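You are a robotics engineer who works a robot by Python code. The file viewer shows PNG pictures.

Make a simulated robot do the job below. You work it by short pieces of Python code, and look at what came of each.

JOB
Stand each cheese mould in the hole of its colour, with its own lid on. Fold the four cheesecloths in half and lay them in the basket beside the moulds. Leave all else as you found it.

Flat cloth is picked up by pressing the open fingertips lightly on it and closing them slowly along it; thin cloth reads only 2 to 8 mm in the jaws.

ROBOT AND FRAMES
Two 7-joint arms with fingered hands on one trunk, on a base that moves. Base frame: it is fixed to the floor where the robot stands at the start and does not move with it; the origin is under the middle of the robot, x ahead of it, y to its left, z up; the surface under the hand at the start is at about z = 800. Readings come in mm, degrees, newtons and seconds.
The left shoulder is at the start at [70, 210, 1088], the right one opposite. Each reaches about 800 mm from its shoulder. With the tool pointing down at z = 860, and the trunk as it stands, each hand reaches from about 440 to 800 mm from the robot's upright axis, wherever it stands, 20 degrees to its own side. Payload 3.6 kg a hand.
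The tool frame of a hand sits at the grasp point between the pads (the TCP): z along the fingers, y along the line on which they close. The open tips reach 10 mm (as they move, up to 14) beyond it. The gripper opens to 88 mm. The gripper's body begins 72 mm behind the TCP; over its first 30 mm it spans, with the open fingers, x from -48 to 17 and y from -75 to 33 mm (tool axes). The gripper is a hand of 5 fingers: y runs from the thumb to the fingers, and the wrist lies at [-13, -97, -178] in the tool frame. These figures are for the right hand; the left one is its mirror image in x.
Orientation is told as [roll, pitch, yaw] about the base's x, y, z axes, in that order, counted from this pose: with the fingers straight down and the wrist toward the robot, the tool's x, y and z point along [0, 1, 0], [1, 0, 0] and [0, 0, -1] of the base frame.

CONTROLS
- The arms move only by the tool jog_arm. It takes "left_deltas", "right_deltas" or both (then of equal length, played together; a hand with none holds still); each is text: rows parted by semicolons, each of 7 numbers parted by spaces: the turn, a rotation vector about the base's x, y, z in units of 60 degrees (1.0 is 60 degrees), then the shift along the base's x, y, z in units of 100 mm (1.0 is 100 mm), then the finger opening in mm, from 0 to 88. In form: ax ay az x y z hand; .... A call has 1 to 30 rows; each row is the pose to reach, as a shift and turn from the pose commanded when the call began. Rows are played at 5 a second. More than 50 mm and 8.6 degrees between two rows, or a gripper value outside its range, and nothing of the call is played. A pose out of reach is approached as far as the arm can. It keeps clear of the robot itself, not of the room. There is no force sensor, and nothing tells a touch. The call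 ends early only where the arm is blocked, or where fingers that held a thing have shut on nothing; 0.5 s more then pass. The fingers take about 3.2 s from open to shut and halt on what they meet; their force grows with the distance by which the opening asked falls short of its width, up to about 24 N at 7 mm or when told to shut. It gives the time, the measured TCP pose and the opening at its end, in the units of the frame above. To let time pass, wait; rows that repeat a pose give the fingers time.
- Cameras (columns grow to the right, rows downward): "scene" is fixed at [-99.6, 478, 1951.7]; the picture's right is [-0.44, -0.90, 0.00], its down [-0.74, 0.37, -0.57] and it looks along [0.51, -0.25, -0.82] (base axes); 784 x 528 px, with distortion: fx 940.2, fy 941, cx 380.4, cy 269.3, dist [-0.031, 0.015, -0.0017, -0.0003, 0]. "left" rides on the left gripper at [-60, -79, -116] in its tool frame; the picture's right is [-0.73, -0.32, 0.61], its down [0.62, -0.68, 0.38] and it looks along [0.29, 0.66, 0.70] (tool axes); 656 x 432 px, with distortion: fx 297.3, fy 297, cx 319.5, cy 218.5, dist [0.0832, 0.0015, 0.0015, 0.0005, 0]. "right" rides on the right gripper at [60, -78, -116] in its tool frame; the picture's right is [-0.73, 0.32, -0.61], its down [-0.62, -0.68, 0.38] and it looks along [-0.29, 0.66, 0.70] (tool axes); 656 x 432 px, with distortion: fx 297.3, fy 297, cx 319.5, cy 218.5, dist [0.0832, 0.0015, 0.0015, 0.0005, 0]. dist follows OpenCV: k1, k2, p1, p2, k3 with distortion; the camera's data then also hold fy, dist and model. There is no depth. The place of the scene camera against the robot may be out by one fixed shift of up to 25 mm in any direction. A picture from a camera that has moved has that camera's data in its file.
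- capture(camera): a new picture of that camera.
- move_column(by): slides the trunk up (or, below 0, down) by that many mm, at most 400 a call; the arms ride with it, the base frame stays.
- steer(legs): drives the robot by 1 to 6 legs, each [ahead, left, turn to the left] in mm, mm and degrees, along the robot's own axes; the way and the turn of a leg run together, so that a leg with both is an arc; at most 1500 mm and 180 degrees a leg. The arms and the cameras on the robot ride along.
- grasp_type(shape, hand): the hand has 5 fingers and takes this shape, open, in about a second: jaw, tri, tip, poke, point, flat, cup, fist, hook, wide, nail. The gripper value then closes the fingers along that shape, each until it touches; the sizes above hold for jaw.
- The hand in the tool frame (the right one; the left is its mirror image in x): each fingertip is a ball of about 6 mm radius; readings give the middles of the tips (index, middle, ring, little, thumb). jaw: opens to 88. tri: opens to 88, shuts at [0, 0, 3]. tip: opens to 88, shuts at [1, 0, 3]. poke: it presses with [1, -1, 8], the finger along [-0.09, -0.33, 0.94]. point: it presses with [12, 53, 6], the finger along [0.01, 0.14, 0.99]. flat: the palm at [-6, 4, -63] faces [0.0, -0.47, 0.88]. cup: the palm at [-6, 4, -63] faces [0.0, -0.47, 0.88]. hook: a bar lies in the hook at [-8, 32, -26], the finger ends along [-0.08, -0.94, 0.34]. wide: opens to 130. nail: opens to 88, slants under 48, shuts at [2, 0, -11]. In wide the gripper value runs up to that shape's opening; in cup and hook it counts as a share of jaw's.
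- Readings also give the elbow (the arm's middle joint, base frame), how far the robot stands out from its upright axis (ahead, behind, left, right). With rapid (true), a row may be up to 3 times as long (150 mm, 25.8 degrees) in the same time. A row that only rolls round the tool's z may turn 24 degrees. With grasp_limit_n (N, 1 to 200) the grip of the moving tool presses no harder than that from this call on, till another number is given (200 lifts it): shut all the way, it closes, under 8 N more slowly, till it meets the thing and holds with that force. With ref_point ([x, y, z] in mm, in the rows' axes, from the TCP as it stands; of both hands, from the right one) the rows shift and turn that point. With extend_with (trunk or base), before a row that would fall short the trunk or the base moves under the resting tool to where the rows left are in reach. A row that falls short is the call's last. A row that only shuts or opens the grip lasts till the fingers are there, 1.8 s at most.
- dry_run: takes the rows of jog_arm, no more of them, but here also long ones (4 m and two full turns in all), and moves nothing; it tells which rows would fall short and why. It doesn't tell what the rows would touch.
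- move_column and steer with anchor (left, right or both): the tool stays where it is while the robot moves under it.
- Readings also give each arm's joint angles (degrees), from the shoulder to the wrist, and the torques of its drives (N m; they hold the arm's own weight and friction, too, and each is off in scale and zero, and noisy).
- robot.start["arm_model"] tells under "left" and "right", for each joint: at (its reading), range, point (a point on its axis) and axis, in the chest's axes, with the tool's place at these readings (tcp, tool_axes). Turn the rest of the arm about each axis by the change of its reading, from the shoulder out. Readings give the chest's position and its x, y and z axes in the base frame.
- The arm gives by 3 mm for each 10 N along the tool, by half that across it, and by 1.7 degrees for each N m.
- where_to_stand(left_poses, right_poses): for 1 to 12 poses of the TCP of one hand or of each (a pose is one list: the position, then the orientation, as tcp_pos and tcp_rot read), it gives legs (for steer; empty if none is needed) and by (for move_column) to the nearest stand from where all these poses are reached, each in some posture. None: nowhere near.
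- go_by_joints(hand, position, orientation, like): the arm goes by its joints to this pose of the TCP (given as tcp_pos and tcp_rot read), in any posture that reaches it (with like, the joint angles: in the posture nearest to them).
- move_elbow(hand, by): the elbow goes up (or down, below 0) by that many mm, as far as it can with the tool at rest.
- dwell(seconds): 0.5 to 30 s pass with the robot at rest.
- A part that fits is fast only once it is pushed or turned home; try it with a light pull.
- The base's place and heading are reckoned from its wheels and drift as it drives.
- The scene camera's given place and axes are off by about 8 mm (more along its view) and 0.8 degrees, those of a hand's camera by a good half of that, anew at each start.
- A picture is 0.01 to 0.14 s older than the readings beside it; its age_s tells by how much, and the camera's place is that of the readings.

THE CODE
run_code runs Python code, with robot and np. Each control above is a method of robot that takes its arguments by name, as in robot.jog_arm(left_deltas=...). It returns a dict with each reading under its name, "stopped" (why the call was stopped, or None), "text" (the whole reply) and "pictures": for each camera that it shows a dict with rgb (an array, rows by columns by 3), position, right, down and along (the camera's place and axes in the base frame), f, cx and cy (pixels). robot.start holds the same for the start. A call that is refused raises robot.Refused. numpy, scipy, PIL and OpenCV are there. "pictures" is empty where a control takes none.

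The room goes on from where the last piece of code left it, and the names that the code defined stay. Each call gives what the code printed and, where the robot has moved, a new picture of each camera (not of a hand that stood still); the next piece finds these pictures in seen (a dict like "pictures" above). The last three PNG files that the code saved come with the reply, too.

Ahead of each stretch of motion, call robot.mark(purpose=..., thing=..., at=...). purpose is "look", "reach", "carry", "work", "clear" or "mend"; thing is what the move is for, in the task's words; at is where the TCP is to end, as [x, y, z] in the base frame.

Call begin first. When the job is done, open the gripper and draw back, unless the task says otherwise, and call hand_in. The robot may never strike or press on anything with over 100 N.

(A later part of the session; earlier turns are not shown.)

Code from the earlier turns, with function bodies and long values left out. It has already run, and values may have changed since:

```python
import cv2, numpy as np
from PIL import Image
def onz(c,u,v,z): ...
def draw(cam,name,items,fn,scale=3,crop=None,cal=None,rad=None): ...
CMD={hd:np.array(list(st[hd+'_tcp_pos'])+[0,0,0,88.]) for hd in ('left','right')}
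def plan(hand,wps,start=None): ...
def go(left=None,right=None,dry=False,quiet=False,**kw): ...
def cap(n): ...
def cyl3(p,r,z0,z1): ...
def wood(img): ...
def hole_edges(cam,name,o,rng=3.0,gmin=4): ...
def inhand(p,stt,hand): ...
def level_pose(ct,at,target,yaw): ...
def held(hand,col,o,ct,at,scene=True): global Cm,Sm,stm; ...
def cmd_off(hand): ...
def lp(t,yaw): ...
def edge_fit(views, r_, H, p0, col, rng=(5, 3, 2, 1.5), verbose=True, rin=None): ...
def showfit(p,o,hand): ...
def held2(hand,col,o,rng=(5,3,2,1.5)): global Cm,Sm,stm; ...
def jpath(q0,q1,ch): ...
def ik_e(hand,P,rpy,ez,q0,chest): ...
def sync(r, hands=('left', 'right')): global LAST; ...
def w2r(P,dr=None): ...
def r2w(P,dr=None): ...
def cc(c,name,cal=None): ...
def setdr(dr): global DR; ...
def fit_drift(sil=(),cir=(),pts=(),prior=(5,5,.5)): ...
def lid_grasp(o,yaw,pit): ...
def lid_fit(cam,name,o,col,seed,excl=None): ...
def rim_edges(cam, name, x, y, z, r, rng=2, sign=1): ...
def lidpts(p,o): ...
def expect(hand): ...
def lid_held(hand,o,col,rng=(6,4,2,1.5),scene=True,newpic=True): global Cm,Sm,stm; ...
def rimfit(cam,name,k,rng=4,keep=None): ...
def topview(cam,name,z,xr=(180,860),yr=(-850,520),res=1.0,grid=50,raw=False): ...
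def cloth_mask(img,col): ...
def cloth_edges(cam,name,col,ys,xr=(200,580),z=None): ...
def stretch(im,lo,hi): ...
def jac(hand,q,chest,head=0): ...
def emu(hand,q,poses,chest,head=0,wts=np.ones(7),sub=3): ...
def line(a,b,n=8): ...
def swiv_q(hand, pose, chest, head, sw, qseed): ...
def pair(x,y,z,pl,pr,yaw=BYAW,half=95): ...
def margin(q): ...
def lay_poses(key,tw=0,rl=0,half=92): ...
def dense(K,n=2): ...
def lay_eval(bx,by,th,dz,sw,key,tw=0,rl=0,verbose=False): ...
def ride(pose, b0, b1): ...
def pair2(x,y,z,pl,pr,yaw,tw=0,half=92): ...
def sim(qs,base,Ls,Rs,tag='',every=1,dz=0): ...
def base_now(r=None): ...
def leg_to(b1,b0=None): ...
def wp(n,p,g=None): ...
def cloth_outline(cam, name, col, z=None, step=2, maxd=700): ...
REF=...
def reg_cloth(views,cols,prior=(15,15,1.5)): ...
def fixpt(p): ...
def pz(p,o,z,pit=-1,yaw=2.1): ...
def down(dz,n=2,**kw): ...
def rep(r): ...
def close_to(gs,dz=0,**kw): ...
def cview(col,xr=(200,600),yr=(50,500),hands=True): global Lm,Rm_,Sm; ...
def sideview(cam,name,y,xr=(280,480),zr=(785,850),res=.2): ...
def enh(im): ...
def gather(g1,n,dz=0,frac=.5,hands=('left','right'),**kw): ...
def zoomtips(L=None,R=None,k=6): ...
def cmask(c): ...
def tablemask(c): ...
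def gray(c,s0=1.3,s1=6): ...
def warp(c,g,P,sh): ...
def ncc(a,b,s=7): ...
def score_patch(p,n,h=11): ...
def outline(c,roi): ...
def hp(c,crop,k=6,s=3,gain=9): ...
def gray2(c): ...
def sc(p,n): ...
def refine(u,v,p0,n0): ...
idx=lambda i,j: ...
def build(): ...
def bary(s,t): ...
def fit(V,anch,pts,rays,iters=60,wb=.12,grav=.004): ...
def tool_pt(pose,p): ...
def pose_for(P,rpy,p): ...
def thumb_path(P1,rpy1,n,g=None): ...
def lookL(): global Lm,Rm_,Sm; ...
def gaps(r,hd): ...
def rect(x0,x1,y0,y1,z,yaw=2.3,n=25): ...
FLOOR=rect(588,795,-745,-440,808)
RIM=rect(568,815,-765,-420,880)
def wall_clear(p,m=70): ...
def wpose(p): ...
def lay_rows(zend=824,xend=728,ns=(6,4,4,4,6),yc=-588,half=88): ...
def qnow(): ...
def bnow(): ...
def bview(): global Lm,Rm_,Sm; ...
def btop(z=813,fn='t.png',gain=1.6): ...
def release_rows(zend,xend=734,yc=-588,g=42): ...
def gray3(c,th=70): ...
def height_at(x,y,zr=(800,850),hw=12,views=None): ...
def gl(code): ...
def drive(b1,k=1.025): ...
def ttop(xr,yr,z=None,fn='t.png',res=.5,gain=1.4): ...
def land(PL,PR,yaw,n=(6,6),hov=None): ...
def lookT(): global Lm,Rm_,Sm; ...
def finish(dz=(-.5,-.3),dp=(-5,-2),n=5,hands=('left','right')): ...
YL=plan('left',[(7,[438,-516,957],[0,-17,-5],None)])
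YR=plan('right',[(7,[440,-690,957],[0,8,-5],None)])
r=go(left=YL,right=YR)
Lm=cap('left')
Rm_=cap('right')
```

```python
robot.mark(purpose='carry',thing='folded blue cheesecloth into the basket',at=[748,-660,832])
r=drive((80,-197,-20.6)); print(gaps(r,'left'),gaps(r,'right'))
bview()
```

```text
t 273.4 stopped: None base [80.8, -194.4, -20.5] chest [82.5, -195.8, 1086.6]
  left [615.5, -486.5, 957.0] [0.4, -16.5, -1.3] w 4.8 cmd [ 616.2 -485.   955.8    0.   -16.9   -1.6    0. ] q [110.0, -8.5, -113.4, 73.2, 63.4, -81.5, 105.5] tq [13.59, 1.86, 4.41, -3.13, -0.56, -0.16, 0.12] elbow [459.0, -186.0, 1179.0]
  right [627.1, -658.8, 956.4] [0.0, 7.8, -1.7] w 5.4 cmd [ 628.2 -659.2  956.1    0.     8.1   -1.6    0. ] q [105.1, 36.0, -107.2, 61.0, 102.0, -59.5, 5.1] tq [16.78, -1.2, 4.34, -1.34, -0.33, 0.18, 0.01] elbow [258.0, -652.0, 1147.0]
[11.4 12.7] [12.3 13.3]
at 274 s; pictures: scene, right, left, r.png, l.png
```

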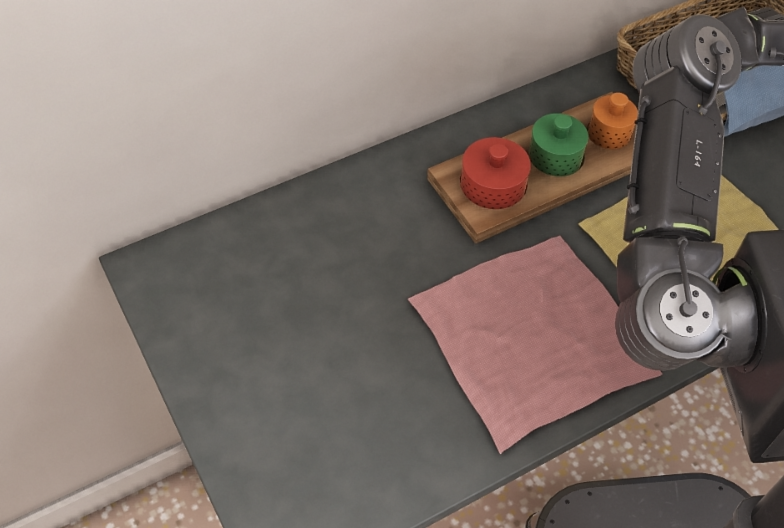

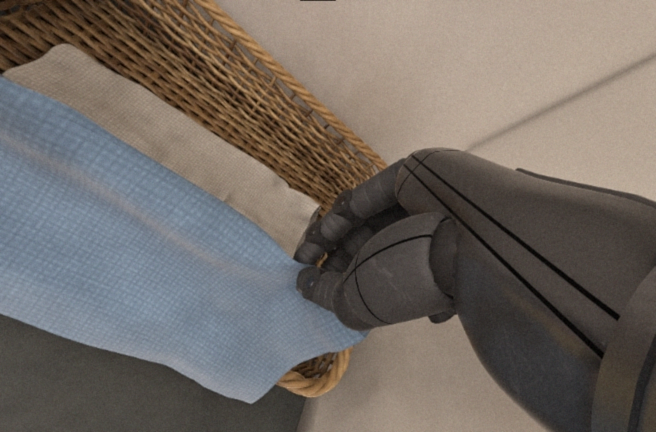

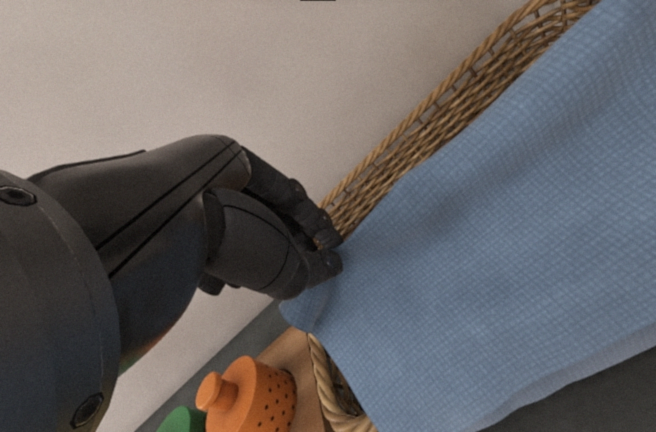

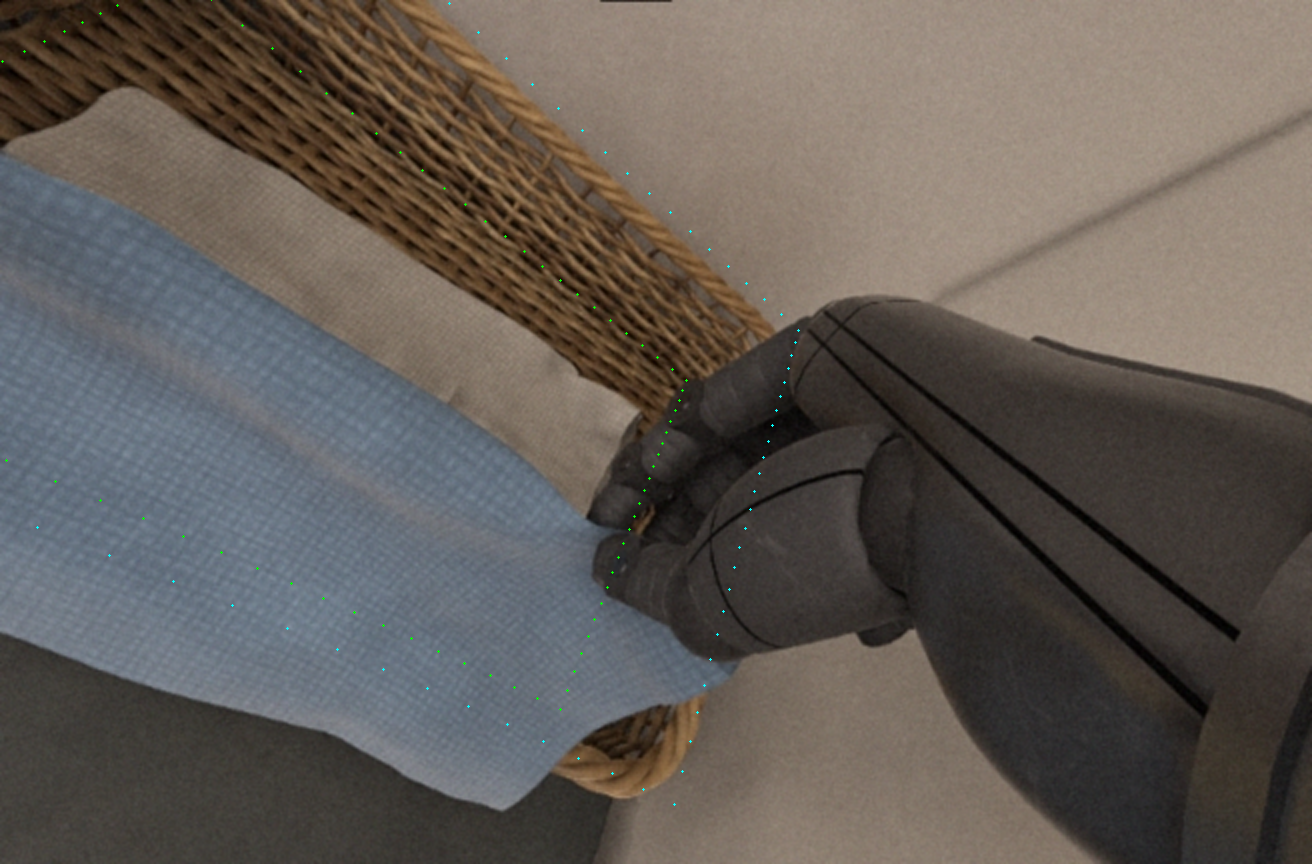

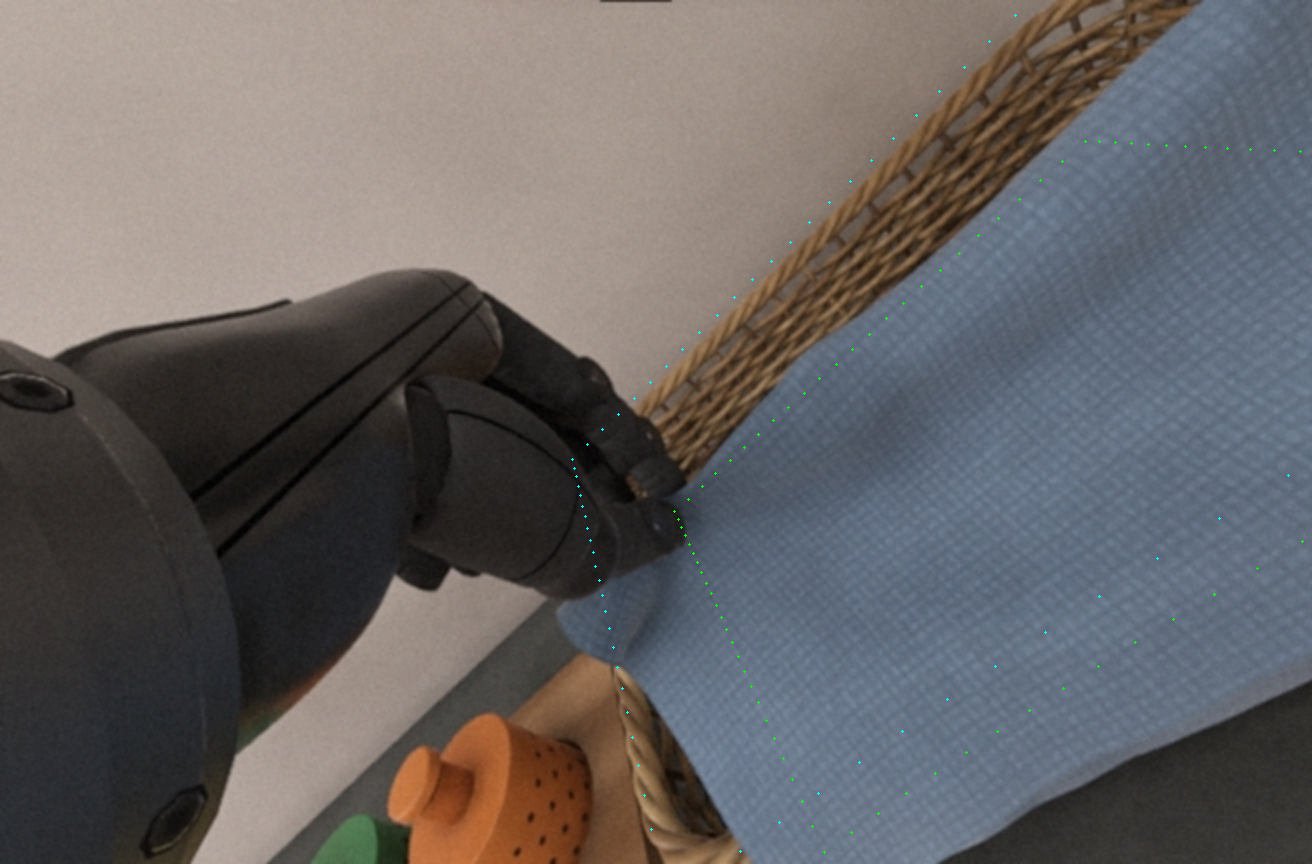

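```python
cr=cc(Rm_,'right')
print([onz(cr,u/2,v/2,817).round(1) for u,v in((641,412),(578,376),(128,86))])
ttop((560,830),(-770,-390),z=815)
```

```text
[array([ 769.3, -697.5,  817. ]), array([ 760.5, -654.7,  817. ]), array([ 731. , -446.6,  817. ])]
at 274 s; pictures: t.png
```

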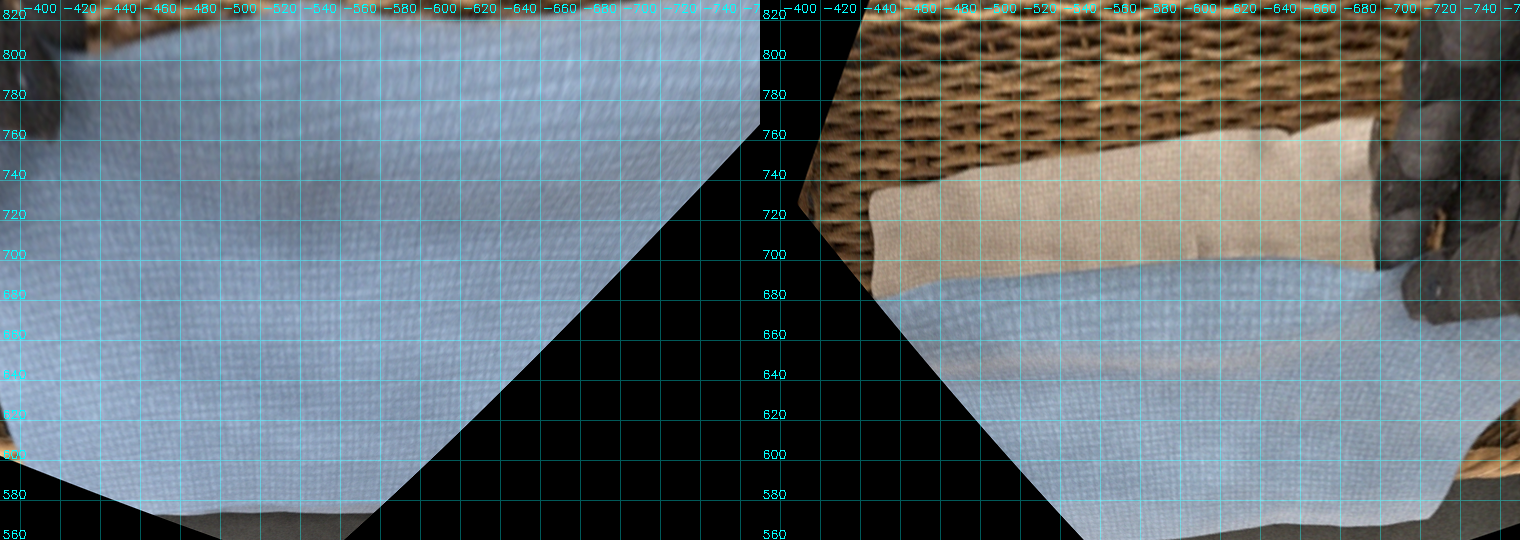

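```python
setdr((-8.8,11.5,1.69))
def lay2(zend,xend=735,yc=-588,half=87,ns=(5,4,6)):
    dz=zend-824
    KF=[(652,yc,900+dz*.6,-16,2,2.3,-8),(693,yc,860+dz*.85,-16,-8,2.3,-7),(xend,yc,zend,-17,-18,2.3,-6)]
    K=[[wpose(p) for p in pair2(*k,half=half)] for k in KF]
    return plan('left',[wp(n,k[0]) for n,k in zip(ns,K)]),plan('right',[wp(n,k[1]) for n,k in zip(ns,K)])
YL,YR=lay2(832); print(YL[-1],YR[-1])
_=sim(qnow(),bnow(),YL[:,:6],YR[:,:6],'lay',5)
r=go(left=YL,right=YR); print(gaps(r,'left'),gaps(r,'right'),cmd_off('left'),cmd_off('right')); bview(); btop(z=821)
```

```text
[ 737.39 -482.52  832.      0.    -17.     -2.01    0.  ] [ 749.49 -656.1   832.      0.    -18.     -2.01    0.  ]
lay min wall clearance 82 max err 0.3 0.2
   L [ 104.   -8. -118.   68.   59.  -72.  103.] R [  98.   31. -108.   54.  100.  -48.    6.] [ 283. -641. 1116.] 92
   L [  95.  -11. -121.   51.   57.  -64.   98.] R [  88.   27. -104.   45.   99.  -32.    1.] [ 303. -622. 1072.] 109
   L [  88.  -15. -122.   34.   57.  -58.   91.] R [ 80.  19. -94.  30. 107. -24. -18.] [ 324. -588. 1033.] 142
t 278.6 stopped: None base [80.9, -194.4, -20.5] chest [81.9, -195.7, 1087.8]
  left [735.9, -483.9, 833.8] [0.2, -16.5, -1.8] w 4.8 cmd [ 737.4 -482.5  832.     0.   -17.    -2.     0. ] q [80.3, -13.6, -97.9, 32.4, 34.8, -63.6, 84.1] tq [14.99, -1.37, 2.52, -1.13, -0.46, 0.09, 0.07] elbow [451.0, -213.0, 1035.0]
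  right [747.5, -655.4, 832.7] [0.2, -18.3, -2.2] w 5.8 cmd [ 749.5 -656.1  832.     0.   -18.    -2.     0. ] q [80.0, 20.3, -94.3, 32.0, 104.9, -23.1, -15.7] tq [18.63, 0.24, 3.35, -0.42, -0.15, 0.39, 0.07] elbow [318.0, -590.0, 1034.0]
[11.4 12.7] [12.3 13.3] [ 1.49  1.38 -1.8  -0.2  -0.5  -0.21] [ 1.99 -0.7  -0.7  -0.2   0.3   0.19]
at 279 s; pictures: scene, right, left, r.png, l.png, t.png
```

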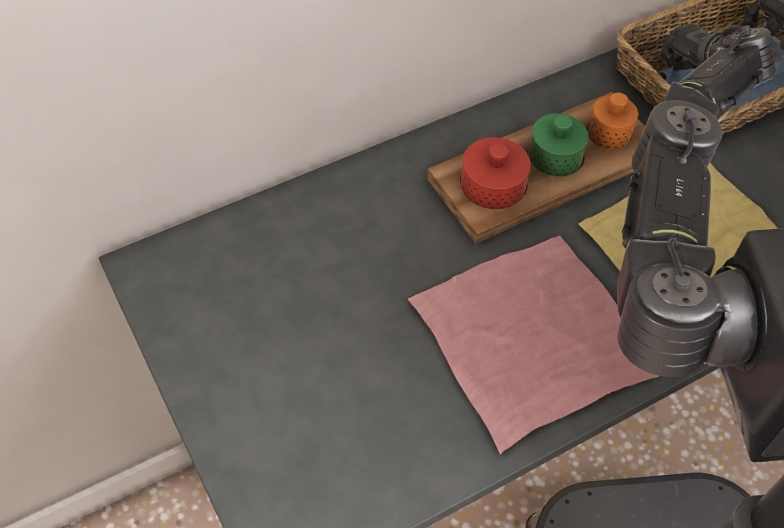

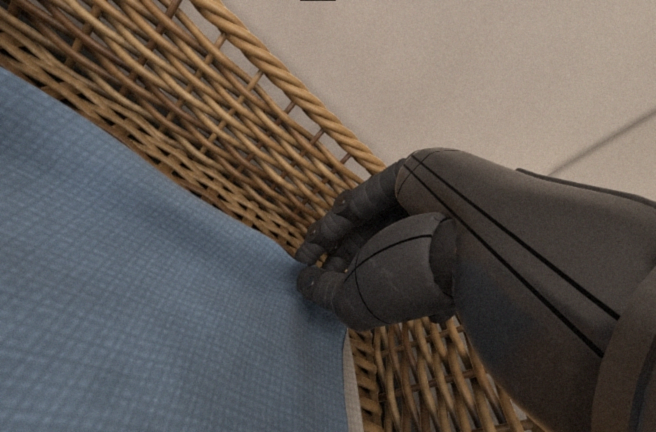

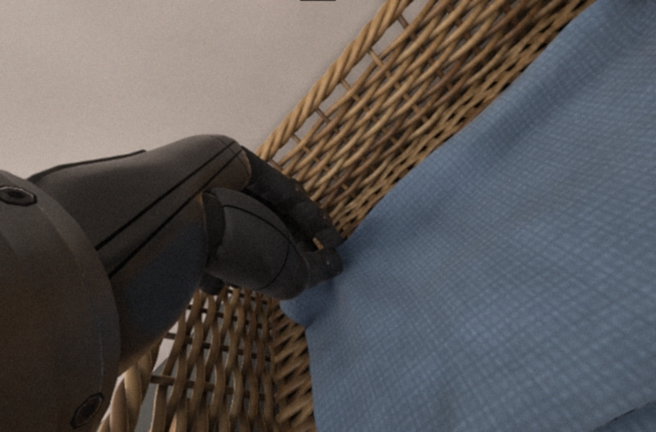

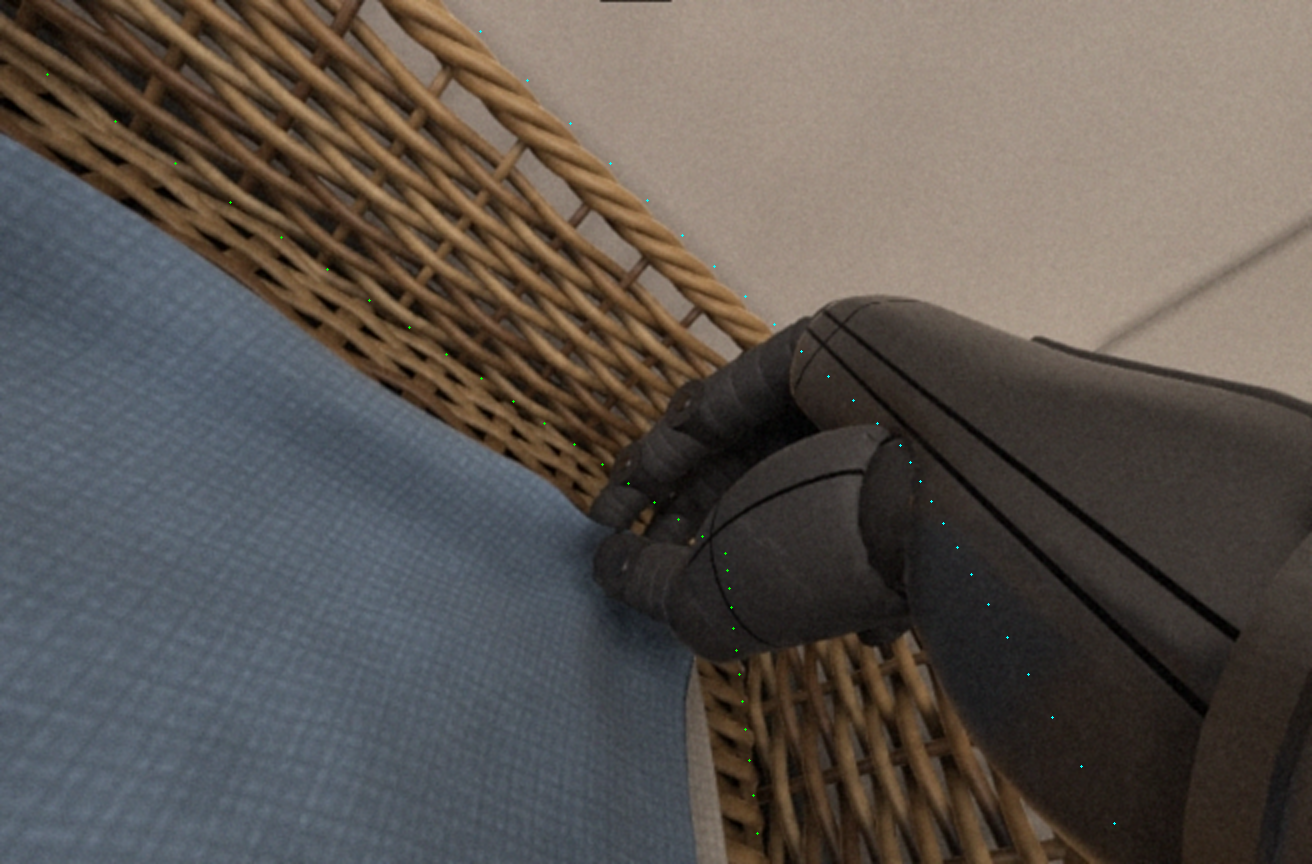

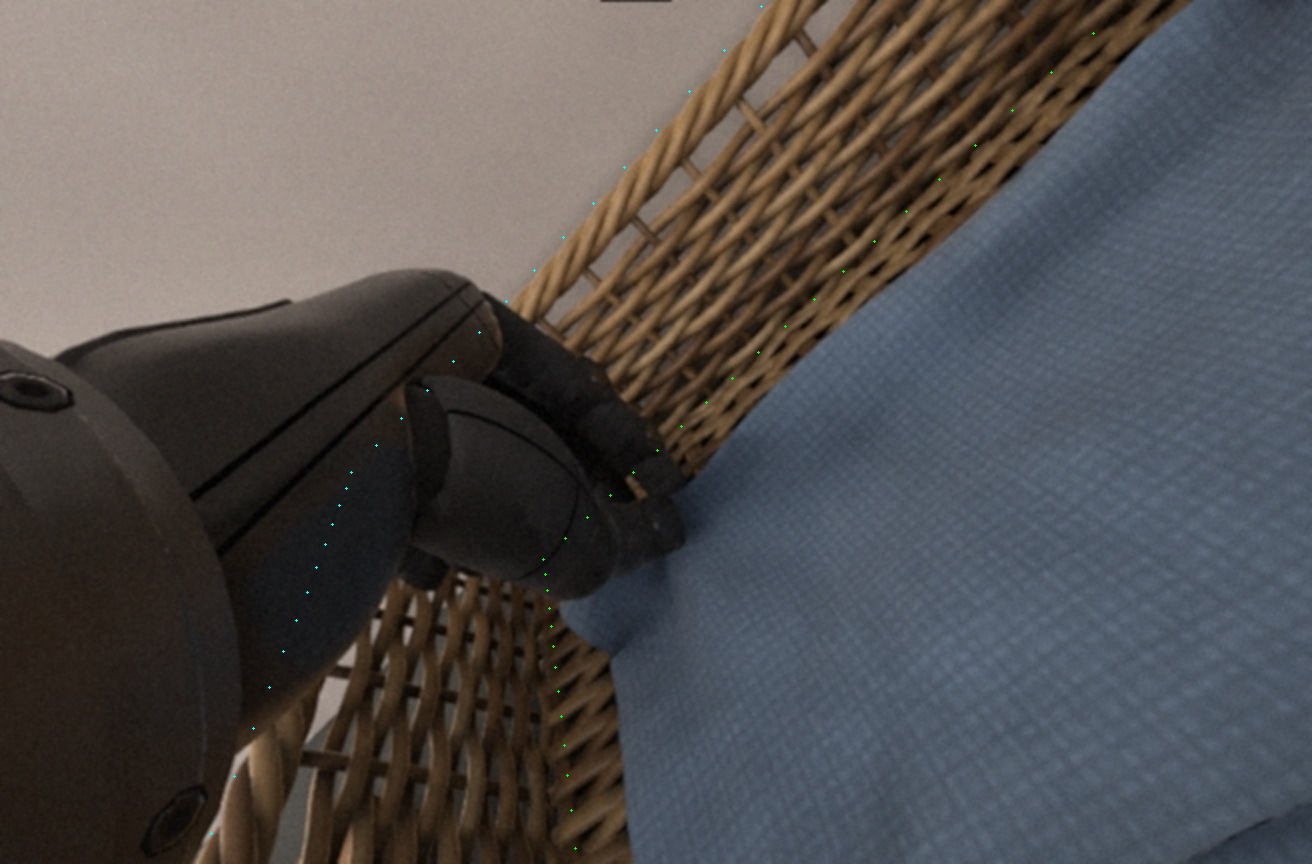

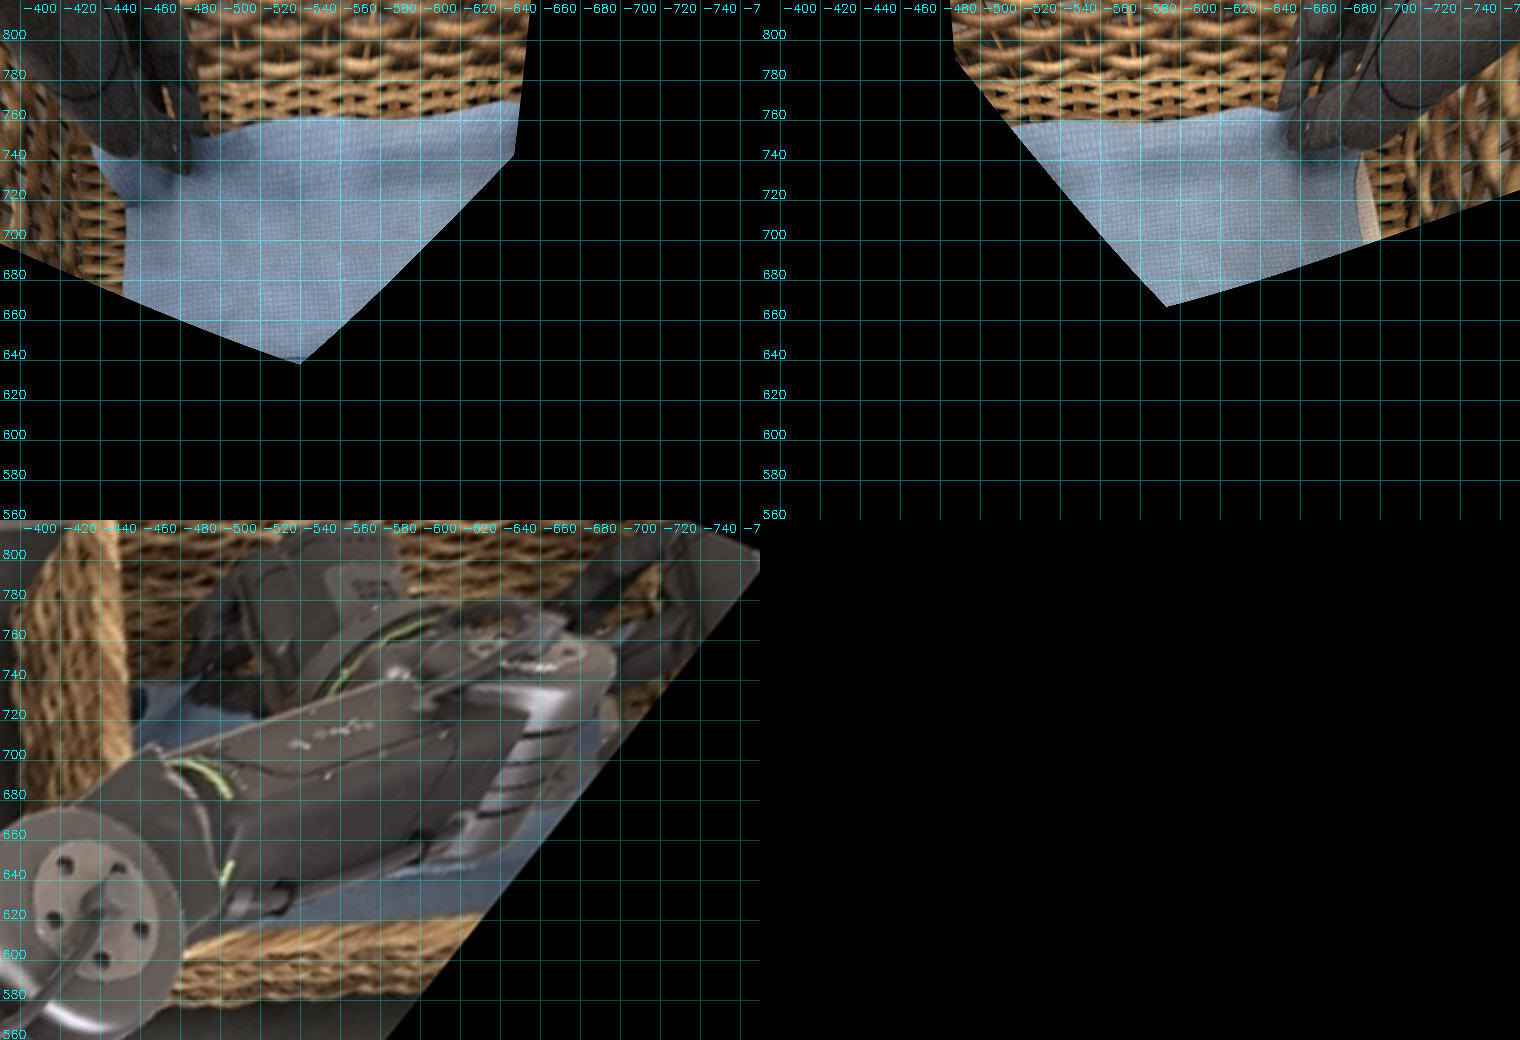

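```python
robot.mark(purpose='clear',thing='blue cheesecloth: let go and draw back',at=[683,-658,938])
def release_rows(zend,xend=735,yc=-588,g=42,half=87):
    KF=[(xend+1,yc,zend+4,-17,-18,2.3,-6),(xend-8,yc,zend+45,-15,-11,2.3,-7),(672,yc,938,-11,6,2.3,-8)]
    K=[[wpose(p) for p in pair2(*k,half=half)] for k in KF]; out=[]
    for i,hd in enumerate(('left','right')):
        Y=plan(hd,[wp(n,k[i]) for n,k in zip((5,4,5),K)]); Y[:,6]=np.minimum(g,5.5*np.arange(1,len(Y)+1)); out.append(Y)
    return out
YL,YR=release_rows(832)
r=go(left=YL,right=YR); Lm=cap('left'); Rm_=cap('right'); Sm=cap('scene'); btop(z=820)
```

```text
t 283.4 stopped: None base [80.9, -194.4, -20.5] chest [81.9, -195.6, 1085.8]
  left [671.9, -485.4, 940.3] [0.4, -10.9, -3.6] w 40.5 cmd [ 674.4 -484.4  938.     0.   -11.    -4.    42. ] q [94.8, -5.0, -95.6, 59.0, 49.2, -81.4, 85.4] tq [14.41, -0.49, 4.38, -1.76, -0.54, 0.19, 0.03] elbow [481.0, -177.0, 1109.0]
  right [684.3, -657.3, 938.6] [0.0, 5.6, -4.1] w 40.5 cmd [ 686.5 -658.   938.     0.     6.    -4.    42. ] q [97.1, 22.4, -99.8, 36.8, 100.8, -59.5, -2.6] tq [17.84, -1.78, 3.57, -1.52, -0.27, 0.18, -0.01] elbow [314.0, -601.0, 1118.0]
at 283 s; pictures: scene, right, left, t.png
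```

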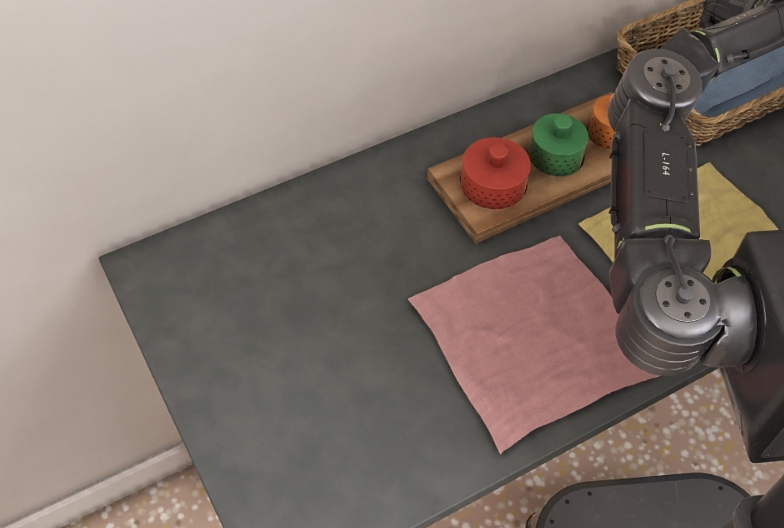

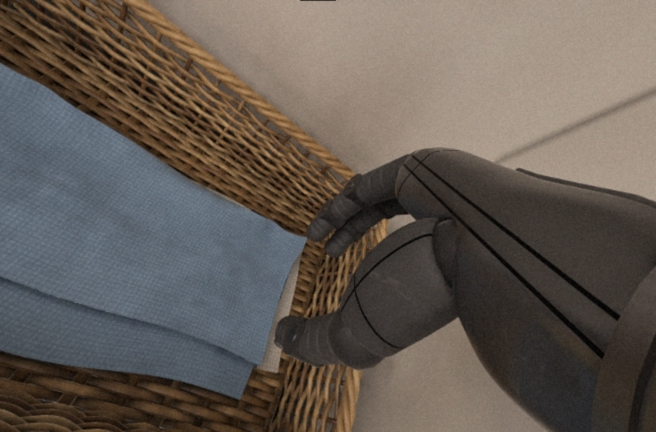

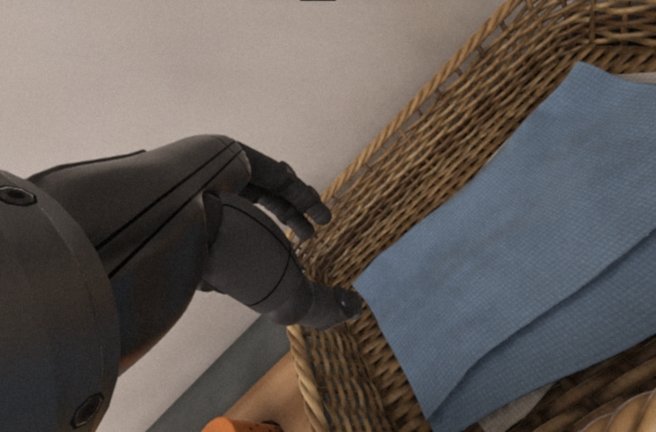

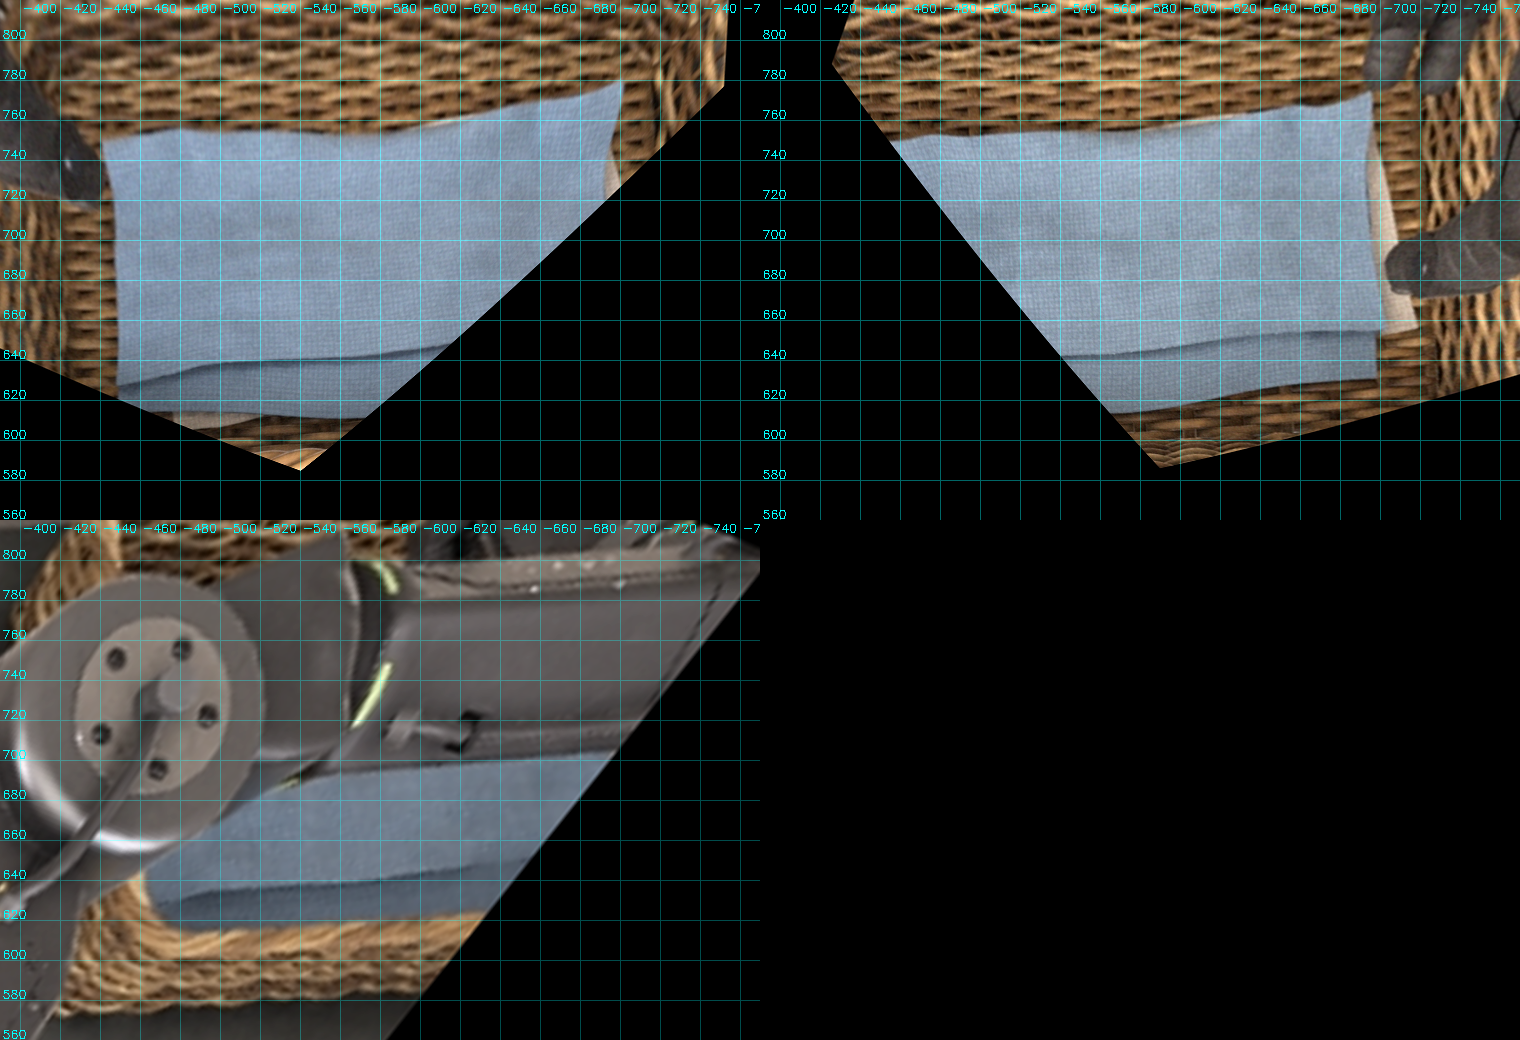

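```python
def cloth_geom(col):
    B=REF[col]; c=(B[:,:2].min(0)+B[:,:2].max(0))/2; print(col,'bbox',B[:,:2].min(0).round(),B[:,:2].max(0).round())
    for y in c[1]+np.array([110,90,45,0,-45,-90,-110]):
        s=B[np.abs(B[:,1]-y)<6]; lo=s[s[:,0]<c[0]-90,0]; hi=s[s[:,0]>c[0]+90,0]
        print('  y',round(y),np.median(lo).round(1) if len(lo) else None,np.median(hi).round(1) if len(hi) else None, ((np.median(lo)+np.median(hi))/2).round(1) if len(lo) and len(hi) else None)
    for x in c[0]+np.array([-100,-30,0,30,100]):
        s=B[np.abs(B[:,0]-x)<6]; lo=s[s[:,1]<c[1]-90,1]; hi=s[s[:,1]>c[1]+90,1]
        print('  x',round(x),np.median(lo).round(1) if len(lo) else None,np.median(hi).round(1) if len(hi) else None)
cloth_geom('yellow'); cloth_geom('pink')
b0=np.array(bnow()); BS=(-72,-94,-14.3); LSr=(82,-197,-20.6)
PL=ride(CMD['left'][:6],b0,BS); PR=ride(CMD['right'][:6],b0,BS); print(PL.round(),PR.round())
K=[[wpose(p) for p in pair2(*k,half=90)] for k in [(425,-318,870,-4,1,2,-3),(416,-316,810,-1,-1,2,-3),(430,-316,810,-5,-3,2,-3),(415,-316,957,-15,8,1,-5)]]
YL=plan('left',[wp(n,k[0]) for n,k in zip((8,4,2,8),K)],np.r_[PL,42]); YR=plan('right',[wp(n,k[1]) for n,k in zip((8,4,2,8),K)],np.r_[PR,42])
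q=sim(qnow(),BS,YL[:,:6],YR[:,:6],'yellow',4)
for Yh in (YL,YR): p=ride(Yh[-1,:6],BS,LSr); print(p.round(),r2w(p[:3]).round())
```

```text
yellow bbox [ 267. -456.] [ 544. -182.]
  y -209 270.4 532.1 401.2
  y -229 274.7 533.7 404.2
  y -274 279.0 539.9 409.5
  y -319 278.6 543.9 411.2
  y -364 281.7 540.5 411.1
  y -409 None 539.3 None
  y -429 None 541.2 None
  x 306 None None
  x 376 None -188.4
  x 406 -453.9 -187.7
  x 436 -455.0 -188.9
  x 506 -443.3 -185.8
pink bbox [ 258. -153.] [530. 116.]
  y 91 262.6 524.0 393.3
  y 71 266.0 524.6 395.3
  y 26 267.1 527.6 397.4
  y -19 266.6 530.1 398.3
  y -64 None 527.9 None
  y -109 264.3 524.0 394.2
  y -129 261.4 524.5 393.0
  x 294 -143.7 112.6
  x 364 -150.1 113.9
  x 394 -152.5 112.9
  x 424 -152.8 110.7
  x 494 -146.2 110.4
[ 549. -321.  938.    0.  -11.    2.] [ 579. -493.  938.    0.    6.    2.]
yellow min wall clearance 167 max err 0.3 0.2
   L [ 104.    6. -109.   87.   59.  -80.  103.] R [ 102.   39. -108.   78.   87.  -52.   27.] [ 145. -546. 1134.] 197
   L [ 107.   13. -116.  108.   60.  -80.  117.] R [ 103.   48. -113.  106.   65.  -50.   55.] [ 105. -577. 1126.] 169
   L [ 100.   11. -119.  106.   55.  -77.  120.] R [  95.   49. -115.  107.   51.  -46.   64.] [ 106. -579. 1095.] 167
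   L [ 103.   10. -121.  108.   51.  -80.  124.] R [  98.   48. -114.  106.   55.  -47.   62.] [ 110. -576. 1106.] 169
   L [ 120.   10. -119.  115.   61.  -80.  123.] R [ 110.   47. -110.  105.   79.  -60.   49.] [ 103. -571. 1158.] 175
   L [ 124.   11. -118.  116.   63.  -80.  122.] R [ 113.   46. -109.  103.   84.  -64.   47.] [ 103. -568. 1168.] 178
[ 549. -372.  957.    0.  -15.   -9.] [ 546. -385.  957.]
[ 538. -552.  957.    0.    8.   -9.] [ 530. -565.  957.]
at 283 s; pictures: none, as the robot has not moved
```

```python
robot.mark(purpose='reach',thing='yellow cheesecloth',at=[420,-402,810])
r=drive(BS)
Lm=cap('left'); Rm_=cap('right'); Sm=cap('scene')
d=reg_cloth([(Lm,'left'),(Rm_,'right')],['yellow','pink']); setdr(d)
items=[(w2r(FLOOR),(0,255,0)),(w2r(RIM),(0,255,255)),(w2r(REF['yellow']),(255,0,0)),(w2r(REF['pink']),(255,0,0))]
draw(Rm_,'right',items,'r.png',2); draw(Lm,'left',items,'l.png',2)
```

```text
t 285.3 stopped: None base [-79.0, -92.3, -14.2] chest [-76.7, -95.5, 1085.9]
  left [541.2, -320.2, 941.3] [0.5, -10.7, 2.6] w 40.5 cmd [ 543.7 -319.2  939.     0.1  -10.8    2.2   42. ] q [94.8, -5.2, -95.4, 58.7, 49.4, -81.4, 85.0] tq [13.84, -0.56, 4.22, -1.6, -0.46, 0.21, 0.04] elbow [319.0, -35.0, 1109.0]
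  right [572.2, -490.2, 940.5] [-0.1, 5.5, 2.1] w 40.5 cmd [ 574.4 -490.9  939.9   -0.1    5.9    2.2   42. ] q [97.2, 22.3, -99.7, 36.6, 100.8, -59.5, -2.8] tq [17.33, -1.12, 3.86, -1.51, -0.19, 0.09, -0.04] elbow [199.0, -474.0, 1118.0]
drift [ 3.28 13.99  0.99] pts 207 208 rms 0.69
at 285 s; pictures: scene, right, left, r.png, l.png
```

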